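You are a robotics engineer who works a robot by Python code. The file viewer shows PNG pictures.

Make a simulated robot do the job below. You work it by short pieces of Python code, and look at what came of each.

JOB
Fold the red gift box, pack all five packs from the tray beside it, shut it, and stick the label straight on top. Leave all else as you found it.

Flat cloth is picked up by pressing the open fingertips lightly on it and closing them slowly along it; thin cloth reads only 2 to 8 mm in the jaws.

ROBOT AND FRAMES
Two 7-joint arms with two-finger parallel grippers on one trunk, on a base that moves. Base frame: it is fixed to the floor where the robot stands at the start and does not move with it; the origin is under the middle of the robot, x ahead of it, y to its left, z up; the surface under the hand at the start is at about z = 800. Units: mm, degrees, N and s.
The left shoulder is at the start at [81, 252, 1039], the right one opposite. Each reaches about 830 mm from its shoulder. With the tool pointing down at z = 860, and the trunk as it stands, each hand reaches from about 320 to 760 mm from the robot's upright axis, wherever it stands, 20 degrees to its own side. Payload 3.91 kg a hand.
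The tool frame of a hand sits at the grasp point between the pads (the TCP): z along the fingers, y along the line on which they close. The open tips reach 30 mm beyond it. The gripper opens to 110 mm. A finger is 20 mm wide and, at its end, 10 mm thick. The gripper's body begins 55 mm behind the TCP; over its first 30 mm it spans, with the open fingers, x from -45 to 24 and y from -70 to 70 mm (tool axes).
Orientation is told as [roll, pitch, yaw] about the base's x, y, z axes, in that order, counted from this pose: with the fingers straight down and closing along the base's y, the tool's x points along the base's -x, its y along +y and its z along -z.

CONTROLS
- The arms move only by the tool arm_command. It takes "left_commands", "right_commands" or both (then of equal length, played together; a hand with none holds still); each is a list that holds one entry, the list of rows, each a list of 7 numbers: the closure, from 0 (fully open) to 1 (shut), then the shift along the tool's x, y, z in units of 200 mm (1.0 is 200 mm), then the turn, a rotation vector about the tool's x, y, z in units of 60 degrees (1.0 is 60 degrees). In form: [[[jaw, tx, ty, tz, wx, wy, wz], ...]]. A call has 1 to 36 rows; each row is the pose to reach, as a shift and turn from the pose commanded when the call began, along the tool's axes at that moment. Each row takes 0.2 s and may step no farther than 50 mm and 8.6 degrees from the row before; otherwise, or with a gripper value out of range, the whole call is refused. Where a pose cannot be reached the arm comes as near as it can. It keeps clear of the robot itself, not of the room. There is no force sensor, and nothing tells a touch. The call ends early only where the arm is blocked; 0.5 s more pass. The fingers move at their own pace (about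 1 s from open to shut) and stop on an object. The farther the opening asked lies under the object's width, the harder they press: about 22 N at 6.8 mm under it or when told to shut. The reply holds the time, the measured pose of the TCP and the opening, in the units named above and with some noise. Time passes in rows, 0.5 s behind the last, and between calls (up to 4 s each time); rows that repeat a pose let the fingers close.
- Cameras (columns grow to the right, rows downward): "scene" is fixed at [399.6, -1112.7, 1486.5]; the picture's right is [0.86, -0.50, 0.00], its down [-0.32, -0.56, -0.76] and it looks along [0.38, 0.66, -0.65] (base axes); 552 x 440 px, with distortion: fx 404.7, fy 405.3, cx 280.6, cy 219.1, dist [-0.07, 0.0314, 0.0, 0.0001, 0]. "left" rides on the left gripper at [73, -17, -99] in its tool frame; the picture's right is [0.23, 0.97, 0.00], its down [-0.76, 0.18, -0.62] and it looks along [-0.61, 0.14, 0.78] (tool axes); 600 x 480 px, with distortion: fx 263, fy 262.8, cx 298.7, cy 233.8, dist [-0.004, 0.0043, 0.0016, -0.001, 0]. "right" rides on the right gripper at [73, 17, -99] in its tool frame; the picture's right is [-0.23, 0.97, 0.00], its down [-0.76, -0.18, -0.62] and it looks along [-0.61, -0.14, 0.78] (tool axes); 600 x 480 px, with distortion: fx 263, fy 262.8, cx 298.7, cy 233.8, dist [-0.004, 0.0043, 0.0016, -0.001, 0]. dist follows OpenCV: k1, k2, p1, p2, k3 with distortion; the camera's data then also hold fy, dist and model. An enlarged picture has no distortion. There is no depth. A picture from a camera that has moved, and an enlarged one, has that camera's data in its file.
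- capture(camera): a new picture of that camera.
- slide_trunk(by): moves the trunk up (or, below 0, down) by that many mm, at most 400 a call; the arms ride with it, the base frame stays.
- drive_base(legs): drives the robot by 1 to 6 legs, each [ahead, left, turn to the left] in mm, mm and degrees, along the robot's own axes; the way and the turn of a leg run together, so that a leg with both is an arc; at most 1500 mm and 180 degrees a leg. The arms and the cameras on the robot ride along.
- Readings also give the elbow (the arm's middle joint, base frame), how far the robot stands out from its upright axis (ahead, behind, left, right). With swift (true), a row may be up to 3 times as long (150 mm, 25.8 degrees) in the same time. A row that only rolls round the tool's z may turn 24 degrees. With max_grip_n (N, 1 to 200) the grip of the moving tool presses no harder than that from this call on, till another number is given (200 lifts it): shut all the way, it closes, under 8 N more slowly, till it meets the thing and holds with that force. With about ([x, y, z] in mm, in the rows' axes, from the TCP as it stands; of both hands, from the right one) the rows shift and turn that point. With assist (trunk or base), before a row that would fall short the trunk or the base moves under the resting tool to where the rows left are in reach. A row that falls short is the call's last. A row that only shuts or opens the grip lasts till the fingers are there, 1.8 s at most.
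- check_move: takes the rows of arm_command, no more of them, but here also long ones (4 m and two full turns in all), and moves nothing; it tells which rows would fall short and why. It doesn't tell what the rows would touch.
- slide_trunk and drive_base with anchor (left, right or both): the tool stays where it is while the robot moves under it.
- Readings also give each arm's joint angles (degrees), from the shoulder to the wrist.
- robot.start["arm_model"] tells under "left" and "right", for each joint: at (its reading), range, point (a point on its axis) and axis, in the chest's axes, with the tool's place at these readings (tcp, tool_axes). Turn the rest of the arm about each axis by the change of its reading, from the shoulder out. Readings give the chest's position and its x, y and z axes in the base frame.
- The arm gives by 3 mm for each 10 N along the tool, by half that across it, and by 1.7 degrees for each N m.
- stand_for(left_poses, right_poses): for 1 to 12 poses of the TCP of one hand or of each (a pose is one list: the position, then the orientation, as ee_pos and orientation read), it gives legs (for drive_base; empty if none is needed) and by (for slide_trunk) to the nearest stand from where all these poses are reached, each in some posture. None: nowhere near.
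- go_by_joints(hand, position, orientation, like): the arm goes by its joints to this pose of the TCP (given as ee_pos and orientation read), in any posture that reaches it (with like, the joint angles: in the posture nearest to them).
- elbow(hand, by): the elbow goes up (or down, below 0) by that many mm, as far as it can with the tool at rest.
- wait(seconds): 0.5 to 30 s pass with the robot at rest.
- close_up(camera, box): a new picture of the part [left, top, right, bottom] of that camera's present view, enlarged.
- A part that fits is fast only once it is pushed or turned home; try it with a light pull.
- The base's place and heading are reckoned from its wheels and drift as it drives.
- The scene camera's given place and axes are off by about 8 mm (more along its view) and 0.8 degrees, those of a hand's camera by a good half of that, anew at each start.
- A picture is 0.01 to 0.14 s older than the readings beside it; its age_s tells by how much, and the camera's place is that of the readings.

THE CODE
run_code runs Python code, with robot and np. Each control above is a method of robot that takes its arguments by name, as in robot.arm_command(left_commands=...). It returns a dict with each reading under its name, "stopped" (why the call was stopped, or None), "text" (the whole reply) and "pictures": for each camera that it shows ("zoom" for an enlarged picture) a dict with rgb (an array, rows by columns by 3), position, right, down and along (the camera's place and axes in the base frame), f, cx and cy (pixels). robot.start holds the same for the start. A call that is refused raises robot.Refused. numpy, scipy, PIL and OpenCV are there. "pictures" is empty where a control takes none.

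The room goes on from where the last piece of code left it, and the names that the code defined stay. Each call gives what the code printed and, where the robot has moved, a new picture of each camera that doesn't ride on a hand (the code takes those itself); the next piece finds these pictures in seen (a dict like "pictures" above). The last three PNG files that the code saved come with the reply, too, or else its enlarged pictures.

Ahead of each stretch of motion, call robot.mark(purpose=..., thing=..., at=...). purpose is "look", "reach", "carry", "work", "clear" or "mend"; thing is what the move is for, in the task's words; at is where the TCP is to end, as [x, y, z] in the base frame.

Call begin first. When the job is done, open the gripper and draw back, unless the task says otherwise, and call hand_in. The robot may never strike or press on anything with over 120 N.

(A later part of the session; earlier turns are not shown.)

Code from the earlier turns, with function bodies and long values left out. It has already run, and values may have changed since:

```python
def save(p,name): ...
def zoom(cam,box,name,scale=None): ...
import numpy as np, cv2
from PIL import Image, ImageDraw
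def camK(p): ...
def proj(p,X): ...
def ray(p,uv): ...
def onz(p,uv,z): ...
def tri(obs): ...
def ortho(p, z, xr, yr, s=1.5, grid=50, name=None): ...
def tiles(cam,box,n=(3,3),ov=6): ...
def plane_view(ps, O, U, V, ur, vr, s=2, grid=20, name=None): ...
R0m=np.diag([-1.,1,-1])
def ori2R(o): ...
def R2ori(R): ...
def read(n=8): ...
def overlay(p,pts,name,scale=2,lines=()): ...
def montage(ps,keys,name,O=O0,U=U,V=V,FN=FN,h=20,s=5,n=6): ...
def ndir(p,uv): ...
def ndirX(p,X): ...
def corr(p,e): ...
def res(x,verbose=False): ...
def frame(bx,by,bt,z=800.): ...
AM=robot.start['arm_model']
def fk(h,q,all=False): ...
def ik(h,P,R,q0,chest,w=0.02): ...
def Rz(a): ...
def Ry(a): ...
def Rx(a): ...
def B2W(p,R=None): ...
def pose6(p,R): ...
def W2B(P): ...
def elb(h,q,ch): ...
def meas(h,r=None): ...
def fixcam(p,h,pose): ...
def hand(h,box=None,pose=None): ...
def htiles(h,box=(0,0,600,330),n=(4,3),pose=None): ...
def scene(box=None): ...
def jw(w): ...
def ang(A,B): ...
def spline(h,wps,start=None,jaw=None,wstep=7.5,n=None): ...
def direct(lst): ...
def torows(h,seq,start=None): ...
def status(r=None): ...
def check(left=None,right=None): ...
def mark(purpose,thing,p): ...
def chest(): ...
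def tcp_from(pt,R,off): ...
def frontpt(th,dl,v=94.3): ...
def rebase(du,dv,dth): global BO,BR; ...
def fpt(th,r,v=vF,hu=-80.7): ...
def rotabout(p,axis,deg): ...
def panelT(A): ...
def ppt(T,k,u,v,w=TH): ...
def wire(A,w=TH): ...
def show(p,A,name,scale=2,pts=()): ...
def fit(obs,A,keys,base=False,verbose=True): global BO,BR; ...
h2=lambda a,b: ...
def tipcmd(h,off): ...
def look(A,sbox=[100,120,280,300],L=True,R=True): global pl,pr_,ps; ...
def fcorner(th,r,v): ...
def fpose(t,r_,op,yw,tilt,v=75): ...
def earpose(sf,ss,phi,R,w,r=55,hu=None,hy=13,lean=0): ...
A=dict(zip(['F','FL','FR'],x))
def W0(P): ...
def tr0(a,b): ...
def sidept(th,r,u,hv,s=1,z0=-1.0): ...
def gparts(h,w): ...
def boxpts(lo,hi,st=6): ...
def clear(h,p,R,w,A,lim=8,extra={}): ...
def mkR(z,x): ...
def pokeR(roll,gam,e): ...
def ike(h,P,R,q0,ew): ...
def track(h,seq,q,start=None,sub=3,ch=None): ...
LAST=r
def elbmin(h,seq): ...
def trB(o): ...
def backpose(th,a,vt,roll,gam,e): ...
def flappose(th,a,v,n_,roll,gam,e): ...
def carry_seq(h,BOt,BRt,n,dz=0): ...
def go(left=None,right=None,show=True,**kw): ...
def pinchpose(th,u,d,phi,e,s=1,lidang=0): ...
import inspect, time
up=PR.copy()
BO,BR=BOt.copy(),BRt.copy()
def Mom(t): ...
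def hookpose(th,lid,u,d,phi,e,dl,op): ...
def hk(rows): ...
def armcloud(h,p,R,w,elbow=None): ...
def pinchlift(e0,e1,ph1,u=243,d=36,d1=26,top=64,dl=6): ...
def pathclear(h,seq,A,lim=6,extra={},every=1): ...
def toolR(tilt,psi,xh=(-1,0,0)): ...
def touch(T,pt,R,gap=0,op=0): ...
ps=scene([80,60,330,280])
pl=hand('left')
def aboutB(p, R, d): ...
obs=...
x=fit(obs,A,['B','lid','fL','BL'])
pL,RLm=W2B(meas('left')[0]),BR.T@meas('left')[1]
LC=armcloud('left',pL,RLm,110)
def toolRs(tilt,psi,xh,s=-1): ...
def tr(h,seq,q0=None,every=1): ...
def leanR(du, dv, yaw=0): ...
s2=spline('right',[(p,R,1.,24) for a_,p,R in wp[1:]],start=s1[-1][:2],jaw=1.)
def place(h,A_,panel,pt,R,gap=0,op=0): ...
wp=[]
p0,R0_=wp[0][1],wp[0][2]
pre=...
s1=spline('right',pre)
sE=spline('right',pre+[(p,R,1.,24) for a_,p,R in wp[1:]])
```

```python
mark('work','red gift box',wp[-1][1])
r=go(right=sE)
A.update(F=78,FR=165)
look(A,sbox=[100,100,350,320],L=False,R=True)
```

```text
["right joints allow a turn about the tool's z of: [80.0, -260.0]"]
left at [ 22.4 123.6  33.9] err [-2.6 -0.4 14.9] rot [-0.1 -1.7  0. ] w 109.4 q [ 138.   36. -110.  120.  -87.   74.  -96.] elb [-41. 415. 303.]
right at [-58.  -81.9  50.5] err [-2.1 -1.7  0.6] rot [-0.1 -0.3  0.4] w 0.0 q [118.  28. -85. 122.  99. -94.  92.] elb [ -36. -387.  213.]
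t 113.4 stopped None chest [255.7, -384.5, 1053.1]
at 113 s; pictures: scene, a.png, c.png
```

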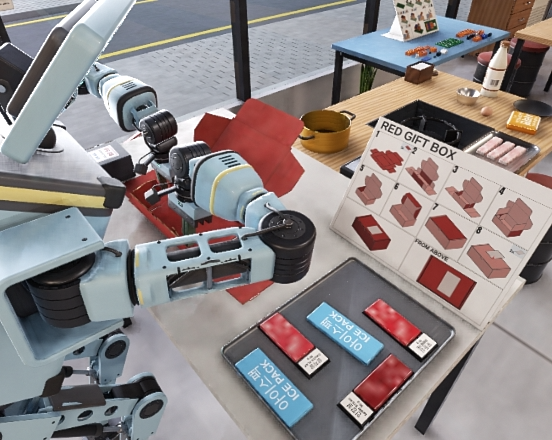

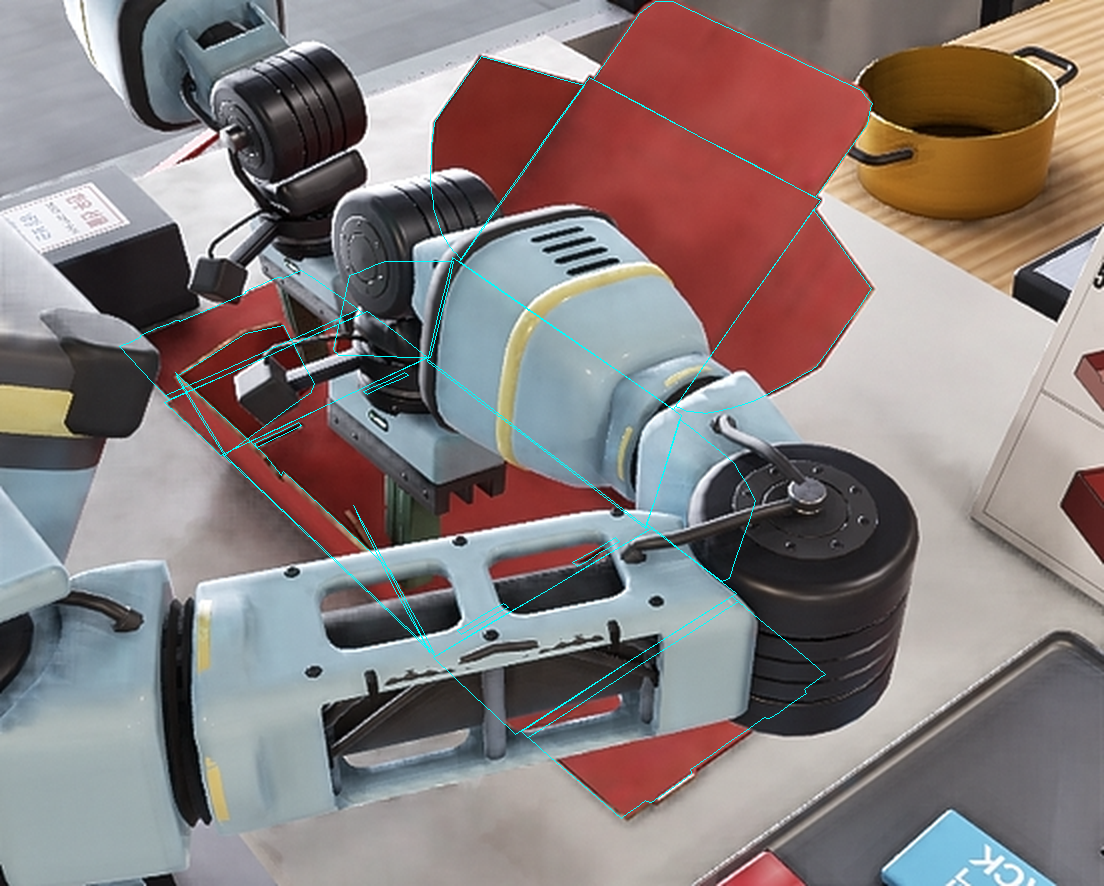

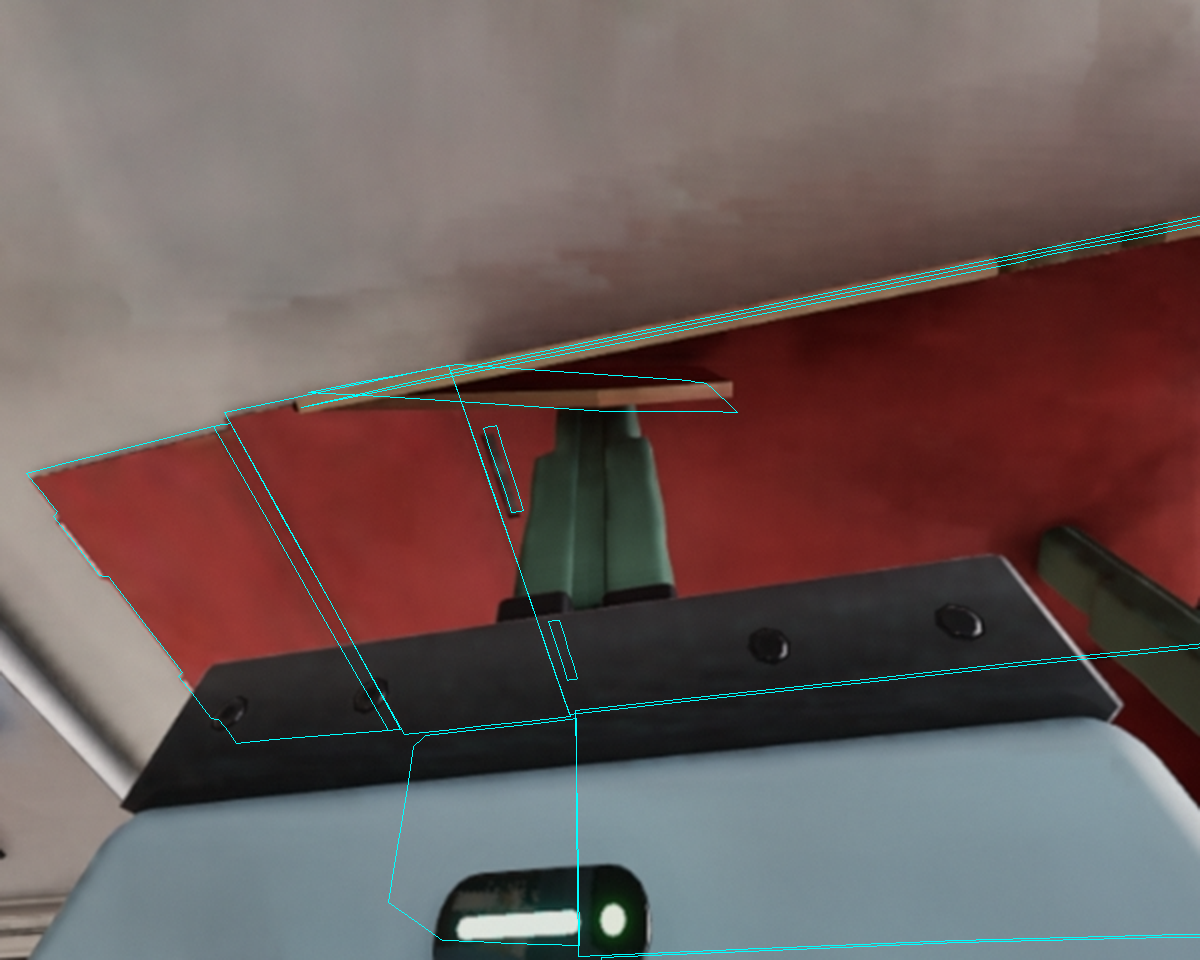

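```python
A.update(F=83,FR=87)
wq=[]
for th,ph,ti,psi,a,gap in [(66,0,56,-30,36,5),(78,22,56,-27,36,0),(80,48,55,-23,35,0),(76,74,54,-18,34,0),(70,100,53,-12,33,0),(66,125,52,-6,32,0),(65,148,52,0,32,0),(64,167,52,5,32,0)]:
    R=toolRs(ti,psi,(-1,0,0.25)); a_=dict(A,B=th,BR=ph); p=place('right',a_,'BR',(81.5+a,-125.3-55),R,gap); wq.append((a_,p,R))
    print(th,ph,p.round(0),clear('right',p,R,0,a_,12,{'L':LC}))
p0,R0_=wq[0][1],wq[0][2]
pre=[([-28,-98,53],leanR(9,-4),1.,26),([-10,-128,56],leanR(6,-10),1.,26),([8,-180,58],leanR(6,-22),1.,36),([62,-238,54],toolRs(42,-22,(-1,0,0.2)),1.,42),(p0+[-4,-36,6],R0_,1.,36),(p0,R0_,1.,24)]
s1=spline('right',pre); print(len(s1),pathclear('right',s1[3:],A,12,{'L':LC}))
sE=spline('right',pre+[(p,R,1.,22) for a_,p,R in wq[1:]]); t=tr('right',sE,every=2); rr=check(right=sE)
```

```text
66 0 [ 123. -204.   40.] {'tip/BR': 5.0, 'tip/table': 11.9, 'fing/BR': 7.9, 'body/fR': 8.5}
78 22 [  88. -202.   48.] {'tip/BR': 0.0, 'fing/BR': 10.0}
80 48 [  65. -190.   49.] {'tip/BR': -0.0, 'body/fR': 11.5}
76 74 [  52. -170.   55.] {'tip/BR': 0.0}
70 100 [  38. -146.   63.] {'tip/BR': -0.0}
66 125 [  44. -123.   62.] {'tip/BR': 0.0}
65 148 [  57. -106.   57.] {'tip/BR': 0.0}
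64 167 [ 72. -93.  57.] {'tip/BR': -0.0, 'tip/B': 10.8, 'fing/BR': 12.0}
11 {'tip/BR': (1.5, 6), 'tip/table': (11.9, 7), 'fing/BR': (7.4, 7), 'body/fR': (8.1, 7)}
0 [-34. -93.  52.] [117.  31. -84. 120.  97. -93.  87.] [ -49. -407.  213.] 
2 [  -6. -137.   57.] [114.  44. -80. 122.  95. -86.  76.] [ -90. -467.  206.] 
4 [  19. -198.   58.] [108.  57. -74. 116. 105. -79.  55.] [-149. -520.  196.] 
6 [  61. -238.   54.] [104.  57. -72.  98. 120. -82.  38.] [-152. -520.  183.] 
8 [ 118. -240.   46.] [104.  44. -71.  70. 130. -96.  25.] [ -99. -467.  164.] 
10 [ 119. -203.   41.] [103.  41. -72.  72. 130. -92.  27.] [ -91. -454.  157.] 
12 [  73. -196.   49.] [100.  50. -70.  90. 130. -82.  33.] [-128. -493.  157.] 
14 [  47. -163.   57.] [ 99.  54. -70. 104. 125. -69.  42.] [-146. -509.  161.] 
16 [  44. -124.   62.] [100.  53. -72. 112. 116. -57.  53.] [-141. -506.  163.] 
18 [ 72. -93.  57.] [102.  49. -75. 112. 104. -48.  62.] [-124. -491.  161.] 
every row is in reach
at 113 s; pictures: scene
```

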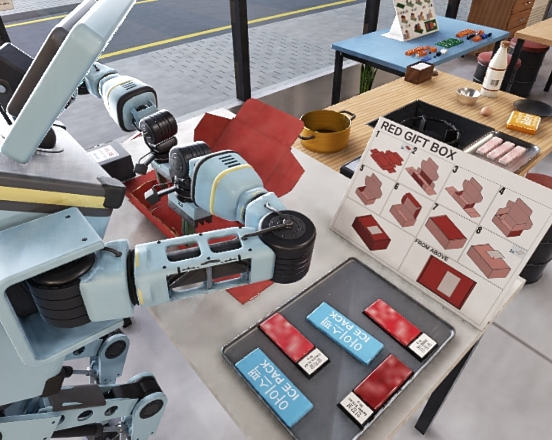

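```python
full=robot.capture(camera='scene')['pictures']['scene']
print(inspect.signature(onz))
try:
    sc=corr(full)
except Exception as e:
    print(e); sc=full
cb=[W2B(onz(sc,np.array(px,float),800.)) for px in[(330,229),(485,328)]]; print(np.round(cb))
e=(cb[1]-cb[0]); e/=np.linalg.norm(e); up=np.array([147.,0,267]); up-=e*(up@e); up/=np.linalg.norm(up); CN=np.cross(e,up); CN*=np.sign(-CN[0]); print(CN.round(2))
CARD=np.array([cb[0]+e*a+up*b for a in np.arange(0,np.linalg.norm(cb[1]-cb[0]),12) for b in np.arange(0,305,12)])
pre[3]=([62,-243,54],pre[3][1],1.,42); pre[4]=(p0+[0,-42,6],R0_,1.,36)
sE=spline('right',pre+[(p,R,1.,22) for a_,p,R in wq[1:]])
s1=spline('right',pre); print(pathclear('right',s1[3:],A,12,{'L':LC}))
print('wrist to card',min(np.linalg.norm(CARD-(W2B(P)-(BR.T@R)[:,2]*230),axis=1).min() for P,R,j in sE).round(0))
```

```text
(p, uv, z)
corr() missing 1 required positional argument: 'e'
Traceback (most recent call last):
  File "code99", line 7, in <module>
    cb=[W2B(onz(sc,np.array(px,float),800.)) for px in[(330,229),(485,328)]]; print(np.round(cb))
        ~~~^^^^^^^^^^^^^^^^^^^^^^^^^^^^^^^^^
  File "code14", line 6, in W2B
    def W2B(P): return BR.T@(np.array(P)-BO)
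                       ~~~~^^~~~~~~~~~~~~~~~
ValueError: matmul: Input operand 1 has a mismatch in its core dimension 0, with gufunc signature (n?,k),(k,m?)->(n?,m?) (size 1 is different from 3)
at 113 s; pictures: none, as the robot has not moved
```

```python
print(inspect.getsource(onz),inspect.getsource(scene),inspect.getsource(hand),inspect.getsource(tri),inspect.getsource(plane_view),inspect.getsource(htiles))
sc=scene()
def pick(p,px,w=0.): return W2B(np.array(onz(p,np.array(px,float),800.+w)).reshape(3))
cb=[pick(sc,px) for px in[(330,229),(485,328)]]; print(np.round(cb))
e=(cb[1]-cb[0]); e/=np.linalg.norm(e); up=np.array([147.,0,267]); up-=e*(up@e); up/=np.linalg.norm(up)
CARD=np.array([cb[0]+e*a+up*b for a in np.arange(0,np.linalg.norm(cb[1]-cb[0]),12) for b in np.arange(0,305,12)])
pre[3]=([62,-243,54],pre[3][1],1.,42); pre[4]=(p0+[0,-42,6],R0_,1.,36)
sE=spline('right',pre+[(p,R,1.,22) for a_,p,R in wq[1:]])
s1=spline('right',pre); print(pathclear('right',s1[3:],A,12,{'L':LC}))
print('wrist to card',min(np.linalg.norm(CARD-(W2B(P)-(BR.T@R)[:,2]*230),axis=1).min() for P,R,j in sE).round(0))
```

```text
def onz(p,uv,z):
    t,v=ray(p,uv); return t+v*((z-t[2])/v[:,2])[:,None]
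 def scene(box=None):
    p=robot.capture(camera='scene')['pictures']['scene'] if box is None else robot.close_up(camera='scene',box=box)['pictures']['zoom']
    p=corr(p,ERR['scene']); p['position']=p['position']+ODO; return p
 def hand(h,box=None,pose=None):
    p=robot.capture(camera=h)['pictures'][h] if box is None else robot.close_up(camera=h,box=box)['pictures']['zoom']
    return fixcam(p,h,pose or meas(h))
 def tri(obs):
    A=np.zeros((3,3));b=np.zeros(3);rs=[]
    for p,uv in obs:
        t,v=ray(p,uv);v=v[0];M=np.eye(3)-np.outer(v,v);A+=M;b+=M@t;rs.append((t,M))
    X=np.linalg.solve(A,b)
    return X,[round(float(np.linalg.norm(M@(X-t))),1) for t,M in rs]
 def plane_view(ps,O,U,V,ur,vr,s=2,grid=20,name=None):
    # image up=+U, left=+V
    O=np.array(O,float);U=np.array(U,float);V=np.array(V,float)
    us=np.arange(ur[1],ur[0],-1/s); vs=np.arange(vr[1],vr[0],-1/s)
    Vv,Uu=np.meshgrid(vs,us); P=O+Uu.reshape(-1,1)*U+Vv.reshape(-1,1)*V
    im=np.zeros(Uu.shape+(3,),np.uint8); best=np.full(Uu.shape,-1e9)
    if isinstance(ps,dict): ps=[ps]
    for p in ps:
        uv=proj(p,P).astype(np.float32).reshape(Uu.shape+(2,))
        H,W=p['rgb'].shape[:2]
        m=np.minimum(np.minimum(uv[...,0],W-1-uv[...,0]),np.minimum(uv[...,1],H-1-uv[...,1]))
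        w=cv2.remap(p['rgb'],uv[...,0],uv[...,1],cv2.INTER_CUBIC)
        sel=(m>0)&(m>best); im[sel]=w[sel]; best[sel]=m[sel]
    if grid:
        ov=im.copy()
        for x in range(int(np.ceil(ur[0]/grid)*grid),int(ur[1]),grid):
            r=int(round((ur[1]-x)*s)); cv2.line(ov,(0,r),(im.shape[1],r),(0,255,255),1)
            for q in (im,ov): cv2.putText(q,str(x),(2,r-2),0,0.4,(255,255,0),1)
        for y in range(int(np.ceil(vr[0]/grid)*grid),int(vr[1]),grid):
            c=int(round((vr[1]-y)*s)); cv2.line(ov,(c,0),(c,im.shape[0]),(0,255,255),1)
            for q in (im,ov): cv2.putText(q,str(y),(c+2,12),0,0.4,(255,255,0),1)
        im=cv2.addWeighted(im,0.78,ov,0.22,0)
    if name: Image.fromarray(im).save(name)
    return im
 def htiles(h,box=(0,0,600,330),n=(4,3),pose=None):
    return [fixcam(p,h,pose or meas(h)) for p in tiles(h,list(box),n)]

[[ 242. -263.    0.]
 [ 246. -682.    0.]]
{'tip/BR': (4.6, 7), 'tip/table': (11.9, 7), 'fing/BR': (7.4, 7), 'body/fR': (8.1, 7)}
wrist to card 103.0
at 113 s; pictures: none, as the robot has not moved
```

```python
mark('work','red gift box',wq[-1][1])
r=go(right=sE)
A.update(B=64,BR=165)
look(A,sbox=[100,100,350,320],L=True,R=True)
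```

```text
["right joints allow a turn about the tool's z of: [150.0, -230.0]"]
left at [ 22.7 123.4  33.9] err [-2.3 -0.6 14.9] rot [-0.1 -1.7  0. ] w 109.4 q [ 138.   36. -110.  120.  -87.   74.  -96.] elb [-45. 416. 304.]
right at [ 74.1 -93.6  57.8] err [ 2.1 -0.7  1.3] rot [ 0.  -0.3  0.5] w 0.0 q [101.  49. -74. 112. 104. -49.  61.] elb [-123. -490.  158.]
t 118.4 stopped None chest [254.8, -385.1, 1053.8]
at 118 s; pictures: scene, a.png, b.png, c.png
```

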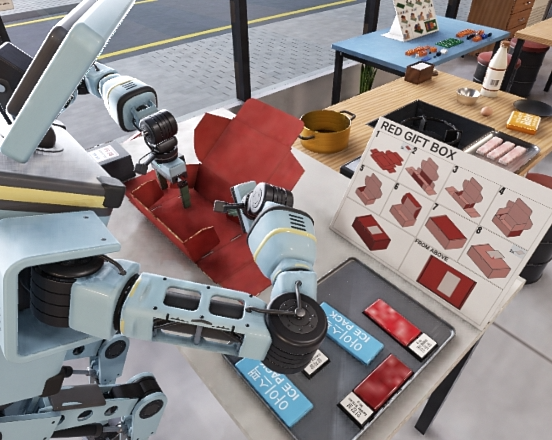

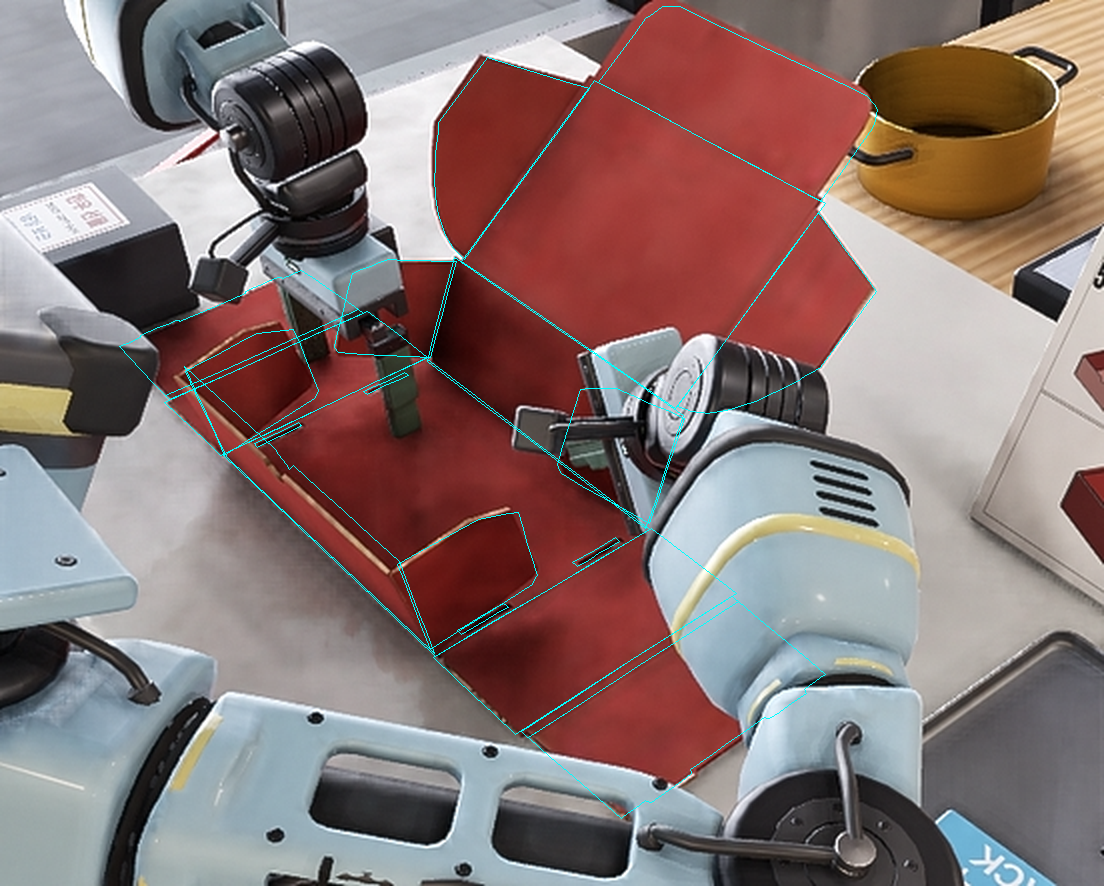

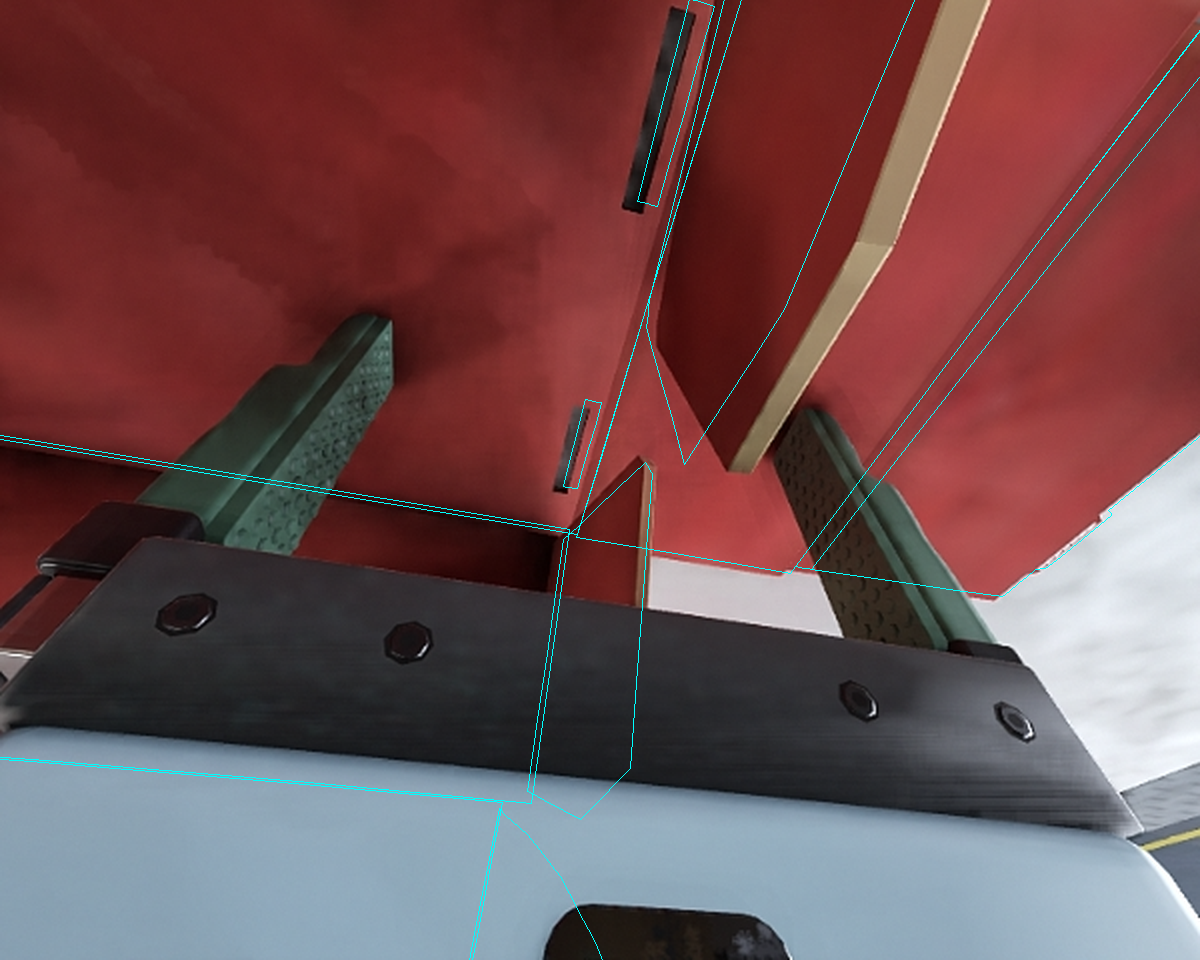

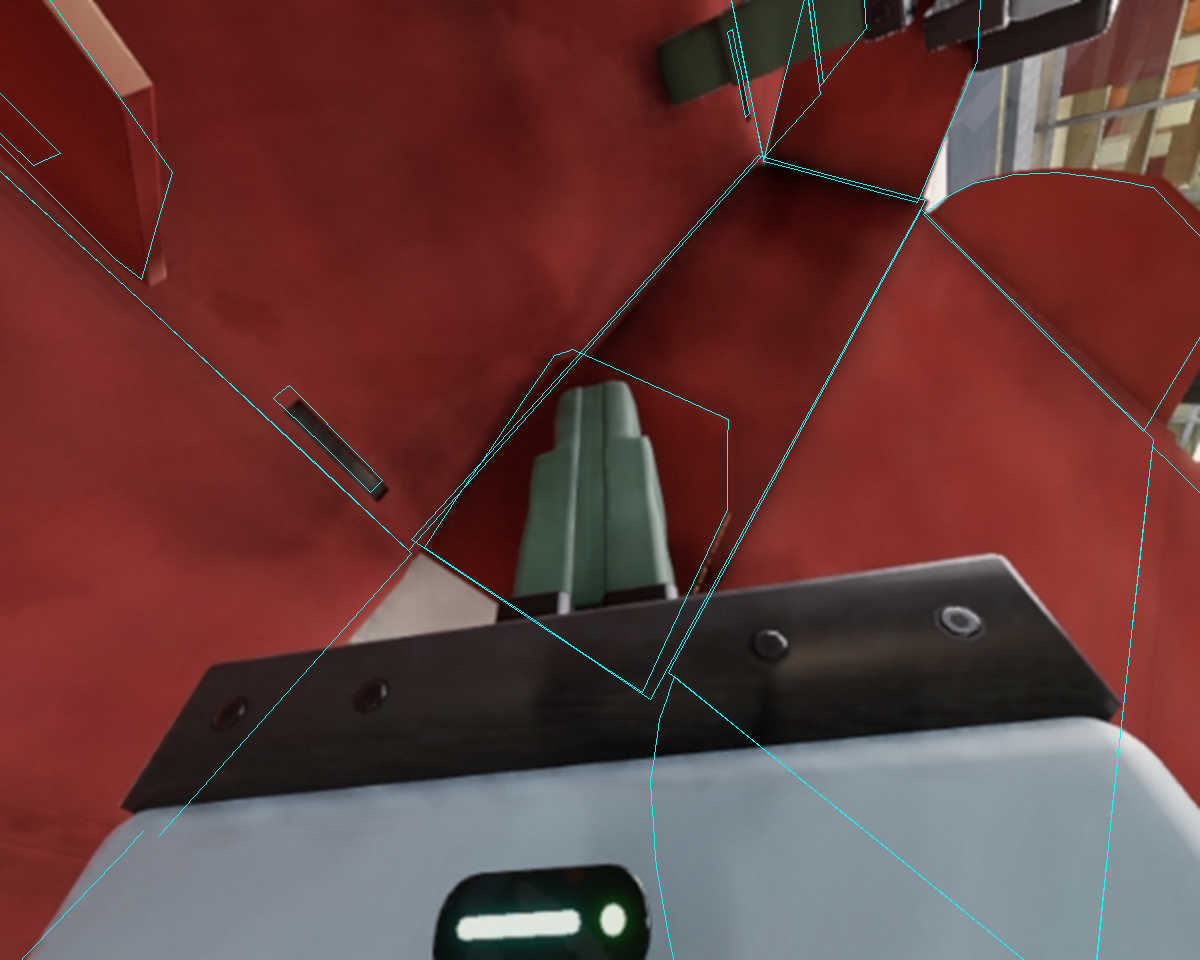

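```python
import math
LK=[81.5,6.5,79.2]
def fingers(tv,tw,tau,op):
    """tv,tw: tip corner of the outer pad. returns two polygons (outer, inner) and palm"""
    t=math.radians(tau); y=np.array([math.cos(t),-math.sin(t)]); zb=np.array([math.sin(t),math.cos(t)]); o=np.array([tv,tw])
    prof=[(0,0),(10,0),(10,25),(16,25),(16,50),(20,50),(20,85),(0,85)]
    O=np.array([o+a*y+b*zb for a,b in prof]); I=np.array([o-(op+a)*y+b*zb for a,b in prof])[::-1]
    Pm=np.array([o+(a-op/2)*y+b*zb for a,b in[(-66,86),(66,86),(66,135),(-66,135)]]); return O,I,Pm
def chain(q):
    a=np.cumsum(q); P=[np.array([128.5,1.2])]
    for L,t in zip(LK,a): P.append(P[-1]+L*np.array([math.cos(t),math.sin(t)]))
    return np.array(P)
def sim2d(path,law='i',ks=1.,mup=1.,mut=.35,dv=0,dw=0,q0=(0,0,0),state=None,dt=2.5e-4,rowt=0.1,muv=None):
    path=np.array(path,float); q=np.array(q0,float); qd=np.zeros(3); K=np.array([.5,.474,.474])*ks*1000
    thp=np.zeros(3); ys=np.radians([2,6,15,40,100,400]); kk=np.array([1.6,1.1,.55,.3,.14,.14]); Z=np.zeros((3,6)); e=np.zeros(2); ed=np.zeros(2); anc={}; out=[]
    I_=np.array([.03,.012,.010]); C=np.array([2.5,1.2,1.0]); kc=5.; muv=mup if muv is None else muv; n=int(rowt/dt); fmax=0
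    for r in range(len(path)-1):
        fmax=0
        for s in range(n):
            c=path[r]+(path[r+1]-path[r])*(s+1)/n; P=chain(q); polys=fingers(c[0]+dv+e[0],c[1]+dw+e[1],c[2],c[3]); tq=np.zeros(3); Fh=np.zeros(2); new={}
            def push(k,X,F):
                for j in range(k+1): tq[j]+=(X[0]-P[j,0])*F[1]-(X[1]-P[j,1])*F[0]
            def cont(key,k,X,nv,pen,mu,sl,tv_):
                N=kc*pen; s0=anc.get(key,sl); ft=-kc*(sl-s0)
                if abs(ft)>mu*N: ft=math.copysign(mu*N,ft); s0=sl+ft/kc
                new[key]=s0; F=N*nv+ft*tv_; push(k,X,F); return F
            for pi,G in enumerate(polys):
                E=np.roll(G,-1,0)-G; Ln=np.hypot(E[:,0],E[:,1]); T=E/Ln[:,None]; Nn=np.stack([T[:,1],-T[:,0]],1)
                for j in(1,2,3):
                    D=P[j]-G; al=(D*T).sum(1); ds=(D*Nn).sum(1)
                    for m in np.nonzero((al>0)&(al<Ln)&(ds<1.2)&(ds>-3))[0]:
                        pad=pi<2 and m==7
                        Fh-=cont(('v',pi,j,m),j-1,P[j],Nn[m],1.2-ds[m],mup if pad else mut,al[m],T[m])
                for k in range(3):
                    t=(P[k+1]-P[k])/LK[k]; nn=np.array([-t[1],t[0]]); D=G-P[k]; al=D@t; ds=D@nn
                    for m in np.nonzero((al>0)&(al<LK[k])&(ds>-1.2)&(ds<2.5))[0]:
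                        padv=(pi==0 and m==0) or (pi==1 and m==7)
                        Fh-=cont(('f',pi,k,m),k,G[m],nn,1.2+ds[m],muv if padv else mut,-al[m],t)
                zl=G[:,1].min()
                if zl<0: Fh[1]+=-zl*20
            for j in(1,2,3):
                if P[j,1]<1.2: cont(('t',j),j-1,P[j],np.array([0,1.]),1.2-P[j,1],.5,P[j,0],np.array([1.,0]))
            push(0,(P[0]+P[1])/2,np.array([0,-.055])); push(2,(P[2]+P[3])/2,np.array([0,-.05])); anc=new
            if law=='i':
                thp=np.maximum(thp,.635*(q-.4625)); M=K*(q-thp)
            else:
                Z=np.clip(Z,q[:,None]-ys,q[:,None]+ys); M=K*((q[:,None]-Z)@kk)*.88
            M[0]+=300*ks*max(0,q[0]-1.5)+20000*max(0,q[0]-1.63)
            qd=(qd+dt*(tq-M)/I_)/(1+dt*C/I_); q=q+dt*qd
            ed=(ed+dt*(Fh-np.array([5,3.3])*e)/5e-5)/(1+dt*.03/5e-5); e=e+dt*ed; fmax=max(fmax,abs(Fh[0]))
        out.append((np.degrees(q).copy(),e.copy(),fmax,[k for k in anc if k[0]!='t'],P.copy(),polys))
    return out
def draw2d(outs,name,every=1):
    cells=[]
    for o in outs[::every]:
        im=np.full((230,300,3),255,np.uint8); f=lambda X:(np.array([X[...,0]-20,215-X[...,1]]).T*1).astype(np.int32)
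        cv2.line(im,(0,215),(300,215),(0,0,0),1)
        for G in o[5]: cv2.polylines(im,[f(G)],True,(0,120,0),1)
        cv2.polylines(im,[f(o[4])],False,(220,0,0),2); cv2.putText(im,'%d %d'%(o[0][0],o[0][1]+o[0][2]),(200,20),0,.5,(0,0,0),1); cells.append(im)
    while len(cells)%5: cells.append(cells[0]*0+255)
    Image.fromarray(np.vstack([np.hstack(cells[i:i+5]) for i in range(0,len(cells),5)])).save(name)
def arcpt(th,r,back):
    t=np.radians(th); return [213.25+r*np.cos(t)+back*np.sin(t),1.2+r*np.sin(t)-back*np.cos(t)]
crank=[[300,-1,1.5,80],[295,-1,1.5,80],[291.5,-1,1.5,80],[291.5,3,-1,80]]+[arcpt(th,78.3,2.2)+[tau,op] for th,tau,op in[(9,0,90),(17,2,100),(26,6,110),(36,11,110)]]
t0=time.time(); o=sim2d(crank); print(time.time()-t0)
for a in o: print(a[0].round(1),a[1].round(1),round(a[2],1),a[3])
```

```text
4.720803737640381
[ 0.7 -0.8  0.1] [1.5 1.1] 12.6 [('v', 0, 3, np.int64(7)), ('v', 1, 1, np.int64(6)), ('v', 1, 2, np.int64(6)), ('v', 1, 2, np.int64(7)), ('f', 1, 0, np.int64(6)), ('f', 1, 2, np.int64(7))]
[ 1.1 -0.4 -2.4] [3.5 1.2] 18.2 [('v', 0, 3, np.int64(0)), ('v', 0, 3, np.int64(7)), ('f', 0, 2, np.int64(0)), ('v', 1, 1, np.int64(6)), ('f', 1, 0, np.int64(6)), ('f', 1, 1, np.int64(7))]
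[ 0.4  1.4 -1. ] [ 3.5 -0. ] 17.9 [('v', 0, 3, np.int64(0)), ('v', 0, 3, np.int64(7)), ('f', 0, 2, np.int64(0)), ('v', 1, 1, np.int64(6)), ('f', 1, 0, np.int64(6)), ('f', 1, 1, np.int64(7))]
[ 9.8 -6.3 -6.6] [ 1.8 -0.1] 22.7 [('v', 0, 3, np.int64(0)), ('f', 0, 2, np.int64(0)), ('f', 1, 0, np.int64(6))]
[25.2  6.1  6.5] [ 0.6 -1. ] 22.3 [('f', 1, 0, np.int64(6))]
[49.2 -3.2 -3. ] [ 0.6 -1.6] 4.2 [('f', 1, 0, np.int64(6)), ('v', 2, 3, np.int64(0))]
[28.6  1.9  2.6] [-0.1 -2. ] 18.1 []
at 118 s; pictures: none, as the robot has not moved
```

```python
def sim2d(path,law='i',ks=1.,mup=1.,mut=.35,dv=0,dw=0,dt=2.5e-4,rowt=0.08,muv=None,st=None):
    path=np.array(path,float); K=np.array([.5,.474,.474])*ks*1000
    ys=np.radians([2,6,15,40,100,400]); kk=np.array([1.6,1.1,.55,.3,.14,.14])
    import copy
    q,qd,thp,Z,e,ed,anc,side=copy.deepcopy(st) if st else (np.zeros(3),np.zeros(3),np.zeros(3),np.zeros((3,6)),np.zeros(2),np.zeros(2),{},np.zeros((3,3,8)))
    out=[]; I_=np.array([.06,.024,.02]); C=np.array([2.5,1.2,1.0])*ks; kc=14.; muv=mup if muv is None else muv; n=int(rowt/dt); KH=np.array([5,3.3])
    for r in range(len(path)-1):
        fmax=0
        for s in range(n):
            c=path[r]+(path[r+1]-path[r])*(s+1)/n; P=chain(q); polys=fingers(c[0]+dv+e[0],c[1]+dw+e[1],c[2],c[3]); tq=np.zeros(3); Fh=np.zeros(2); new={}
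            def push(k,X,F):
                for j in range(k+1): tq[j]+=(X[0]-P[j,0])*F[1]-(X[1]-P[j,1])*F[0]
            def cont(key,k,X,nv,pen,mu,sl,tv_):
                N=kc*pen; s0=anc.get(key,sl); ft=-kc*(sl-s0)
                if abs(ft)>mu*N: ft=math.copysign(mu*N,ft); s0=sl+ft/kc
                new[key]=s0; F=N*nv+ft*tv_; push(k,X,F); return F
            for pi,G in enumerate(polys):
                E=np.concatenate([G[1:],G[:1]])-G; Ln=np.hypot(E[:,0],E[:,1]); T=E/Ln[:,None]; Nn=T[:,::-1]*[1,-1]
                D=P[1:,None]-G; AL=(D*T).sum(2); DS=(D*Nn).sum(2); ok=(AL>0)&(AL<Ln)&(DS<1.2)&(DS>-2.5)
                if ok.any():
                    for j in np.nonzero(ok.any(1))[0]:
                        ms=np.nonzero(ok[j])[0]; old=[m for m in ms if ('v',pi,j+1,int(m)) in anc]; m=int(old[0] if old else ms[np.argmax(DS[j,ms])])
                        Fh-=cont(('v',pi,int(j+1),m),j,P[j+1],Nn[m],1.2-DS[j,m],mup if (pi<2 and m==7) else mut,AL[j,m],T[m])
                t=(P[1:]-P[:-1])/np.array(LK)[:,None]; nn=t[:,::-1]*[-1,1]; D=G-P[:-1,None]; AL=(D*t[:,None]).sum(2); DS=(D*nn[:,None]).sum(2); ins=(AL>0)&(AL<np.array(LK)[:,None])
                sd=side[pi][:,:len(G)]; upd=(~ins)|(np.abs(DS)>3)|(sd==0); sd[upd]=np.sign(DS[upd]); ok=ins&(DS*sd<1.2)
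                if ok.any():
                    for k,m in zip(*np.nonzero(ok)):
                        padv=(pi==0 and m==0) or (pi==1 and m==7)
                        Fh-=cont(('f',pi,int(k),int(m)),k,G[m],-sd[k,m]*nn[k],1.2-DS[k,m]*sd[k,m],muv if padv else mut,-AL[k,m],t[k])
                zl=G[:,1].min()
                if zl<0: Fh[1]+=-zl*20
            for j in(1,2,3):
                if P[j,1]<1.2: cont(('t',j),j-1,P[j],np.array([0,1.]),1.2-P[j,1],.5,P[j,0],np.array([1.,0]))
            push(0,(P[0]+P[1])/2,(0,-.055)); push(2,(P[2]+P[3])/2,(0,-.05)); anc=new
            if law=='i':
                thp=np.maximum(thp,.635*(q-.4625)); M=K*(q-thp)
            else:
                Z=np.clip(Z,q[:,None]-ys,q[:,None]+ys); M=K*((q[:,None]-Z)@kk)*.88
            M[0]+=300*ks*max(0,q[0]-1.5)+20000*max(0,q[0]-1.63)
            qd=(qd+dt*(tq-M)/I_)/(1+dt*C/I_); q=q+dt*qd
            ed=(ed+dt*(Fh-KH*e)/1e-4)/(1+dt*.04/1e-4); e=e+dt*ed; fmax=max(fmax,abs(Fh[0]))
        out.append((np.degrees(q).copy(),e.copy(),fmax,[k for k in anc if k[0]!='t'],P.copy(),polys,copy.deepcopy((q,qd,thp,Z,e,ed,anc,side))))
    return out
def pr2(o):
    for a in o: print(a[0].round(1),a[1].round(1),round(a[2],1),a[3])
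t0=time.time()
for kw in [dict(),dict(law='m'),dict(ks=.4)]:
    o=sim2d(crank,**kw); print(kw); pr2(o)
print(time.time()-t0)
```

```text
{}
[0.  5.8 3.7] [3.9 1.1] 21.6 [('v', 1, 1, 6), ('v', 1, 2, 6), ('f', 1, 0, 6), ('f', 1, 2, 7)]
[0.1 5.8 1.4] [5.4 1.1] 27.4 [('v', 1, 1, 6), ('v', 1, 2, 6), ('f', 1, 0, 6), ('f', 1, 2, 7)]
[-0.1  7.3  1.5] [5.4 0.6] 27.2 [('v', 1, 1, 6), ('v', 1, 2, 6), ('f', 1, 0, 6), ('f', 1, 2, 7)]
[-0.1  6.1  7.4] [2.8 0.7] 29.7 [('v', 0, 3, 7)]
[-0.  10.3 10.9] [1.8 0.7] 14.3 [('v', 0, 3, 7)]
[ 0.8 14.  14. ] [1.1 0.4] 8.8 [('v', 0, 3, 7)]
[ 2.4 17.2 17. ] [1.  0.5] 6.1 [('v', 0, 3, 7)]
{'law': 'm'}
[0.1 4.5 2.4] [4.  1.1] 21.7 [('v', 1, 1, 6), ('v', 1, 2, 6), ('f', 1, 0, 6), ('f', 1, 2, 7)]
[0.2 4.5 1.8] [5.5 1.1] 28.3 [('v', 1, 1, 6), ('v', 1, 2, 6), ('f', 1, 0, 6), ('f', 1, 2, 7)]
[-0.   5.5  1.9] [5.5 0.6] 28.1 [('v', 1, 1, 6), ('v', 1, 2, 6), ('f', 1, 0, 6), ('f', 1, 2, 7)]
[0.  6.1 4.7] [3.3 0.5] 31.2 [('v', 0, 3, 7)]
[-0.   9.4  9.5] [2.7 0.7] 16.9 [('v', 0, 3, 7)]
[ 0.  13.8 13.8] [1.9 0.7] 13.3 [('v', 0, 3, 7)]
[ 0.6 18.1 17.9] [1.5 0.7] 9.8 [('v', 0, 3, 7)]
{'ks': 0.4}
[0.  5.2 7.8] [3.5 1.1] 19.5 [('v', 1, 1, 6), ('v', 1, 2, 6), ('f', 1, 2, 7)]
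[0.  7.4 2.8] [5.2 1.1] 26.8 [('v', 1, 1, 6), ('v', 1, 2, 6), ('f', 1, 2, 7)]
[-0.1  9.8  1.1] [5.2 0.7] 26.6 [('v', 1, 1, 6), ('v', 1, 2, 6), ('f', 1, 0, 6), ('f', 1, 2, 7)]
[-0.3  9.3  7.2] [2.1 0.8] 27.7 [('v', 0, 3, 7)]
[-0.  12.2 11.6] [0.7 0.3] 10.8 [('v', 0, 3, 7)]
[ 2.8 13.1 13.5] [0.4 0.1] 3.4 [('v', 0, 3, 7)]
[ 5.  15.6 15.8] [0.4 0.2] 2.6 [('v', 0, 3, 7)]
7.2844765186309814
at 118 s; pictures: none, as the robot has not moved
```

```python
def onwall(t1,g,L,gap=0):
    P=chain(np.radians([t1,g/2,g/2])); t=(P[3]-P[2])/LK[2]; n=np.array([-t[1],t[0]]); return P[2]+L*t-(1.2+gap)*n
def outer(t1,g,L,tau,op,gap=0): return list(onwall(t1,g,L,gap))+[tau,op]
def inner(t1,g,L,tau,op,gap=0):
    X=onwall(t1,g,L,gap); t=np.radians(tau); return list(X+op*np.array([np.cos(t),-np.sin(t)]))+[tau,op]
crank=[[301,3,1.5,92],[300,-1,1.5,92],[295.5,-1,1.5,92],[292,-1,1.5,92],[292,3,-1,92]]+[arcpt(th,r,2.2)+[tau,op] for th,r,tau,op in[(10,78,0,96),(20,77,4,104),(31,76,11,110),(42,74,18,110)]]
over=[outer(*a) for a in[(12,45,70,25,110),(25,49,63,30,110),(40,50,55,34,110),(55,51,46,38,110),(70,53,38,42,110),(83,56,32,45,110),(88,64,30,46,90),(88,70,30,44,66),(88,73,30,37,48)]]
hand_=[inner(*a) for a in[(88,76,66,29,44),(88,82,61,21,46),(88,88,56,13,52),(88,92,52,5,62),(88,94,50,0,80),(88,98,50,0,95),(88,108,50,3,95),(88,118,52,4,80),(89,130,55,3,58),(90,145,60,2,40),(90,160,66,1,26),(90,172,70,0,14)]]
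path=crank+over+hand_
print(np.round(path,1))
o=sim2d(path); pr2(o); draw2d(o,'a.png')
```

```text
[[301.    3.    1.5  92. ]
 [300.   -1.    1.5  92. ]
 [295.5  -1.    1.5  92. ]
 [292.   -1.    1.5  92. ]
 [292.    3.   -1.   92. ]
 [290.4  12.6   0.   96. ]
 [286.4  25.5   4.  104. ]
 [279.5  38.5  11.  110. ]
 [269.7  49.1  18.  110. ]
 [252.7  79.9  25.  110. ]
 [225.1 100.8  30.  110. ]
 [194.9 114.5  34.  110. ]
 [164.8 118.9  38.  110. ]
 [135.9 116.8  42.  110. ]
 [112.7 110.1  45.  110. ]
 [102.2 103.4  46.   90. ]
 [100.4 100.5  44.   66. ]
 [ 99.7  98.9  37.   48. ]
 [102.9  85.9  29.   44. ]
 [110.3  83.   21.   46. ]
 [121.9  80.9  13.   52. ]
 [136.6  83.1   5.   62. ]
 [156.7  86.7   0.   80. ]
 [171.7  83.1   0.   95. ]
 [172.7  69.1   3.   95. ]
 [158.4  58.9   4.   80. ]
 [138.5  48.8   3.   58. ]
 [126.9  34.8   2.   40. ]
 [124.4  21.8   1.   26. ]
 [125.1  14.    0.   14. ]]
[-0.  0.  0.] [0. 1.] 0 []
[-0.  0.  0.] [0.9 1.1] 6.3 [('v', 0, 3, 7)]
[0. 0. 0.] [3.5 1.1] 18.9 [('v', 0, 3, 7), ('f', 0, 2, 0)]
[-0.1  1.4  1.5] [3.6 0.9] 18.7 [('v', 0, 3, 7), ('f', 0, 2, 0), ('f', 1, 0, 6)]
[-0.1  4.3  5.3] [3.9 0.7] 19.9 [('v', 0, 3, 7)]
[-0.3  8.9 11.3] [4.2 1.8] 21.5 [('v', 0, 3, 7)]
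[-0.4 13.9 17.9] [4.  2.9] 21.7 [('v', 0, 3, 7)]
[ 2.2 20.3 21. ] [1.1 0.7] 21.3 [('v', 0, 3, 7)]
[15.2 20.5 19.7] [0.7 0.4] 6.6 [('v', 0, 3, 7)]
[25.4 24.5 23.1] [0.7 0.4] 3.9 [('f', 0, 2, 0)]
[33.4 33.1 27.7] [0.7 0.6] 4.3 [('f', 0, 2, 0)]
[41.5 39.4 33.5] [0.6 0.7] 3.9 [('f', 0, 2, 0)]
[50.9 44.6 37.9] [0.6 0.8] 3.3 [('f', 0, 2, 0)]
[60.1 50.2 41.2] [0.6 1.2] 3.6 [('f', 0, 2, 1)]
[64.6 53.8 44. ] [0.6 1.3] 4.0 [('f', 0, 2, 1)]
[65.  55.3 45.2] [0.6 1.4] 3.5 [('f', 0, 2, 1)]
[64.8 55.7 45.5] [0.6 1.4] 2.9 [('f', 0, 2, 1)]
[56.4 63.4 53.4] [0.5 1.5] 3.1 [('f', 0, 2, 1)]
[48.7 64.4 56. ] [0.4 1.4] 2.7 [('f', 0, 2, 1)]
[40.  63.9 58.5] [0.3 1.3] 2.6 [('f', 0, 2, 0)]
[30.7 62.5 57.7] [0.2 1.3] 1.5 [('f', 0, 2, 0)]
[21.1 58.6 54.6] [0.2 1.4] 1.6 [('f', 0, 2, 0)]
[12.7 57.1 53.7] [0.3 1.5] 1.7 [('f', 0, 2, 0)]
[ 3.9 61.8 59.2] [0.3 1.8] 2.3 [('f', 0, 2, 0)]
[ 5.5 65.3 69.3] [0.1 1.9] 2.6 [('f', 0, 2, 0)]
[17.3 73.9 74.2] [0.  1.6] 1.0 [('f', 0, 2, 0)]
[24.5 84.4 76.2] [0.3 1.8] 2.1 [('f', 0, 2, 1)]
[21.7 88.4 82.4] [0.2 1.8] 1.5 [('f', 0, 2, 1)]
[20.  90.9 85.7] [0.1 1.8] 0.7 [('f', 0, 2, 1)]
at 118 s; pictures: a.png
```

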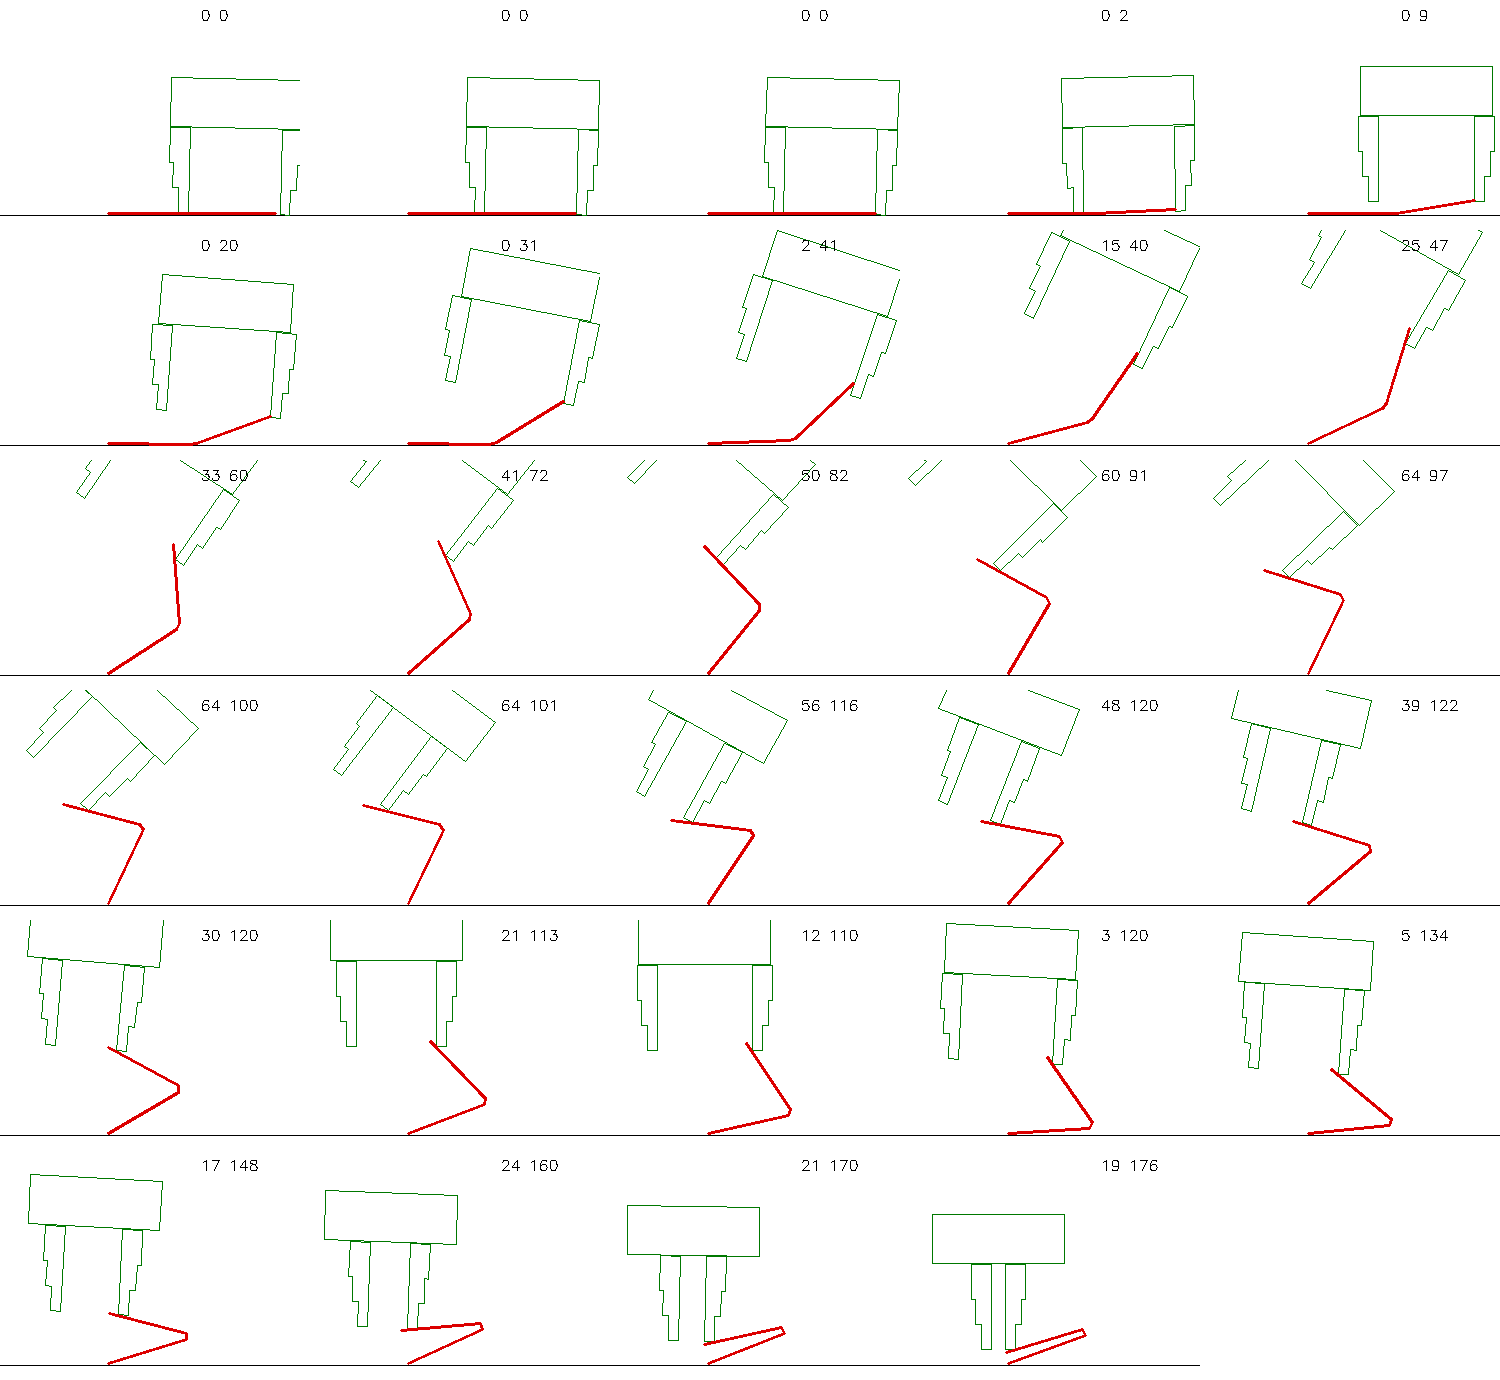

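```python
crank=[[301,3,1.5,92],[300,-1,1.5,92],[295.5,-1,1.5,92],[292,-1,1.5,92],[292,3,-1,92]]+[arcpt(th,r,2.2)+[tau,op] for th,r,tau,op in[(10,78,1,92),(20,77.5,6,92),(31,77,13,92),(41,75,21,92)]]
over=[[254,55,29,86],[234,63,37,74],[212,75,44,62],[186,91,49,52],[158,106,51,46],[132,114,51,42],[110,116,50,36],[98,114,46,20]]
VAR=[dict(),dict(law='m'),dict(ks=.4),dict(muv=.35),dict(law='m',muv=.35,mup=.7),dict(law='m',mut=.6,mup=1.3)]
ST=[]
for kw in VAR:
    o=sim2d(crank+over,**kw); ST.append(o)
    def Lof(a):
        P=a[4]; return (a[5][0][0]-P[2])@(P[3]-P[2])/LK[2]
    print(kw,[(int(a[0][0]),int(a[0][1]+a[0][2]),int(Lof(a))) for a in o[6:]],round(max(a[2] for a in o[7:])))
draw2d(ST[0][6:]+ST[4][6:],'a.png')
```

```text
{} [(0, 31, 77), (0, 42, 72), (15, 29, 50), (20, 32, 38), (33, 30, 27), (46, 44, 26), (65, 34, 26), (84, 13, 29), (96, 0, 33), (94, 34, 33)] 70
{'law': 'm'} [(0, 31, 77), (0, 41, 72), (6, 44, 57), (15, 43, 43), (20, 64, 41), (33, 73, 41), (50, 70, 41), (66, 64, 41), (78, 62, 43), (84, 62, 44)] 19
{'ks': 0.4} [(0, 32, 78), (0, 42, 71), (12, 34, 51), (18, 37, 40), (35, 25, 25), (48, 38, 23), (67, 26, 24), (87, 4, 27), (97, -5, 30), (95, 29, 32)] 100
{'muv': 0.35} [(0, 31, 77), (0, 42, 72), (15, 29, 50), (20, 32, 38), (37, 18, 24), (53, 18, 19), (69, 19, 21), (88, -1, 24), (98, -11, 27), (81, 25, 41)] 56
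{'law': 'm', 'muv': 0.35, 'mup': 0.7} [(0, 31, 77), (4, 35, 68), (12, 34, 52), (19, 33, 38), (34, 29, 26), (50, 29, 21), (69, 21, 22), (87, 1, 25), (98, -9, 28), (93, -5, 24)] 56
{'law': 'm', 'mut': 0.6, 'mup': 1.3} [(0, 31, 77), (0, 41, 76), (1, 52, 63), (4, 64, 55), (9, 80, 55), (23, 87, 55), (40, 84, 55), (56, 81, 55), (69, 77, 55), (75, 77, 55)] 20
at 118 s; pictures: a.png
```

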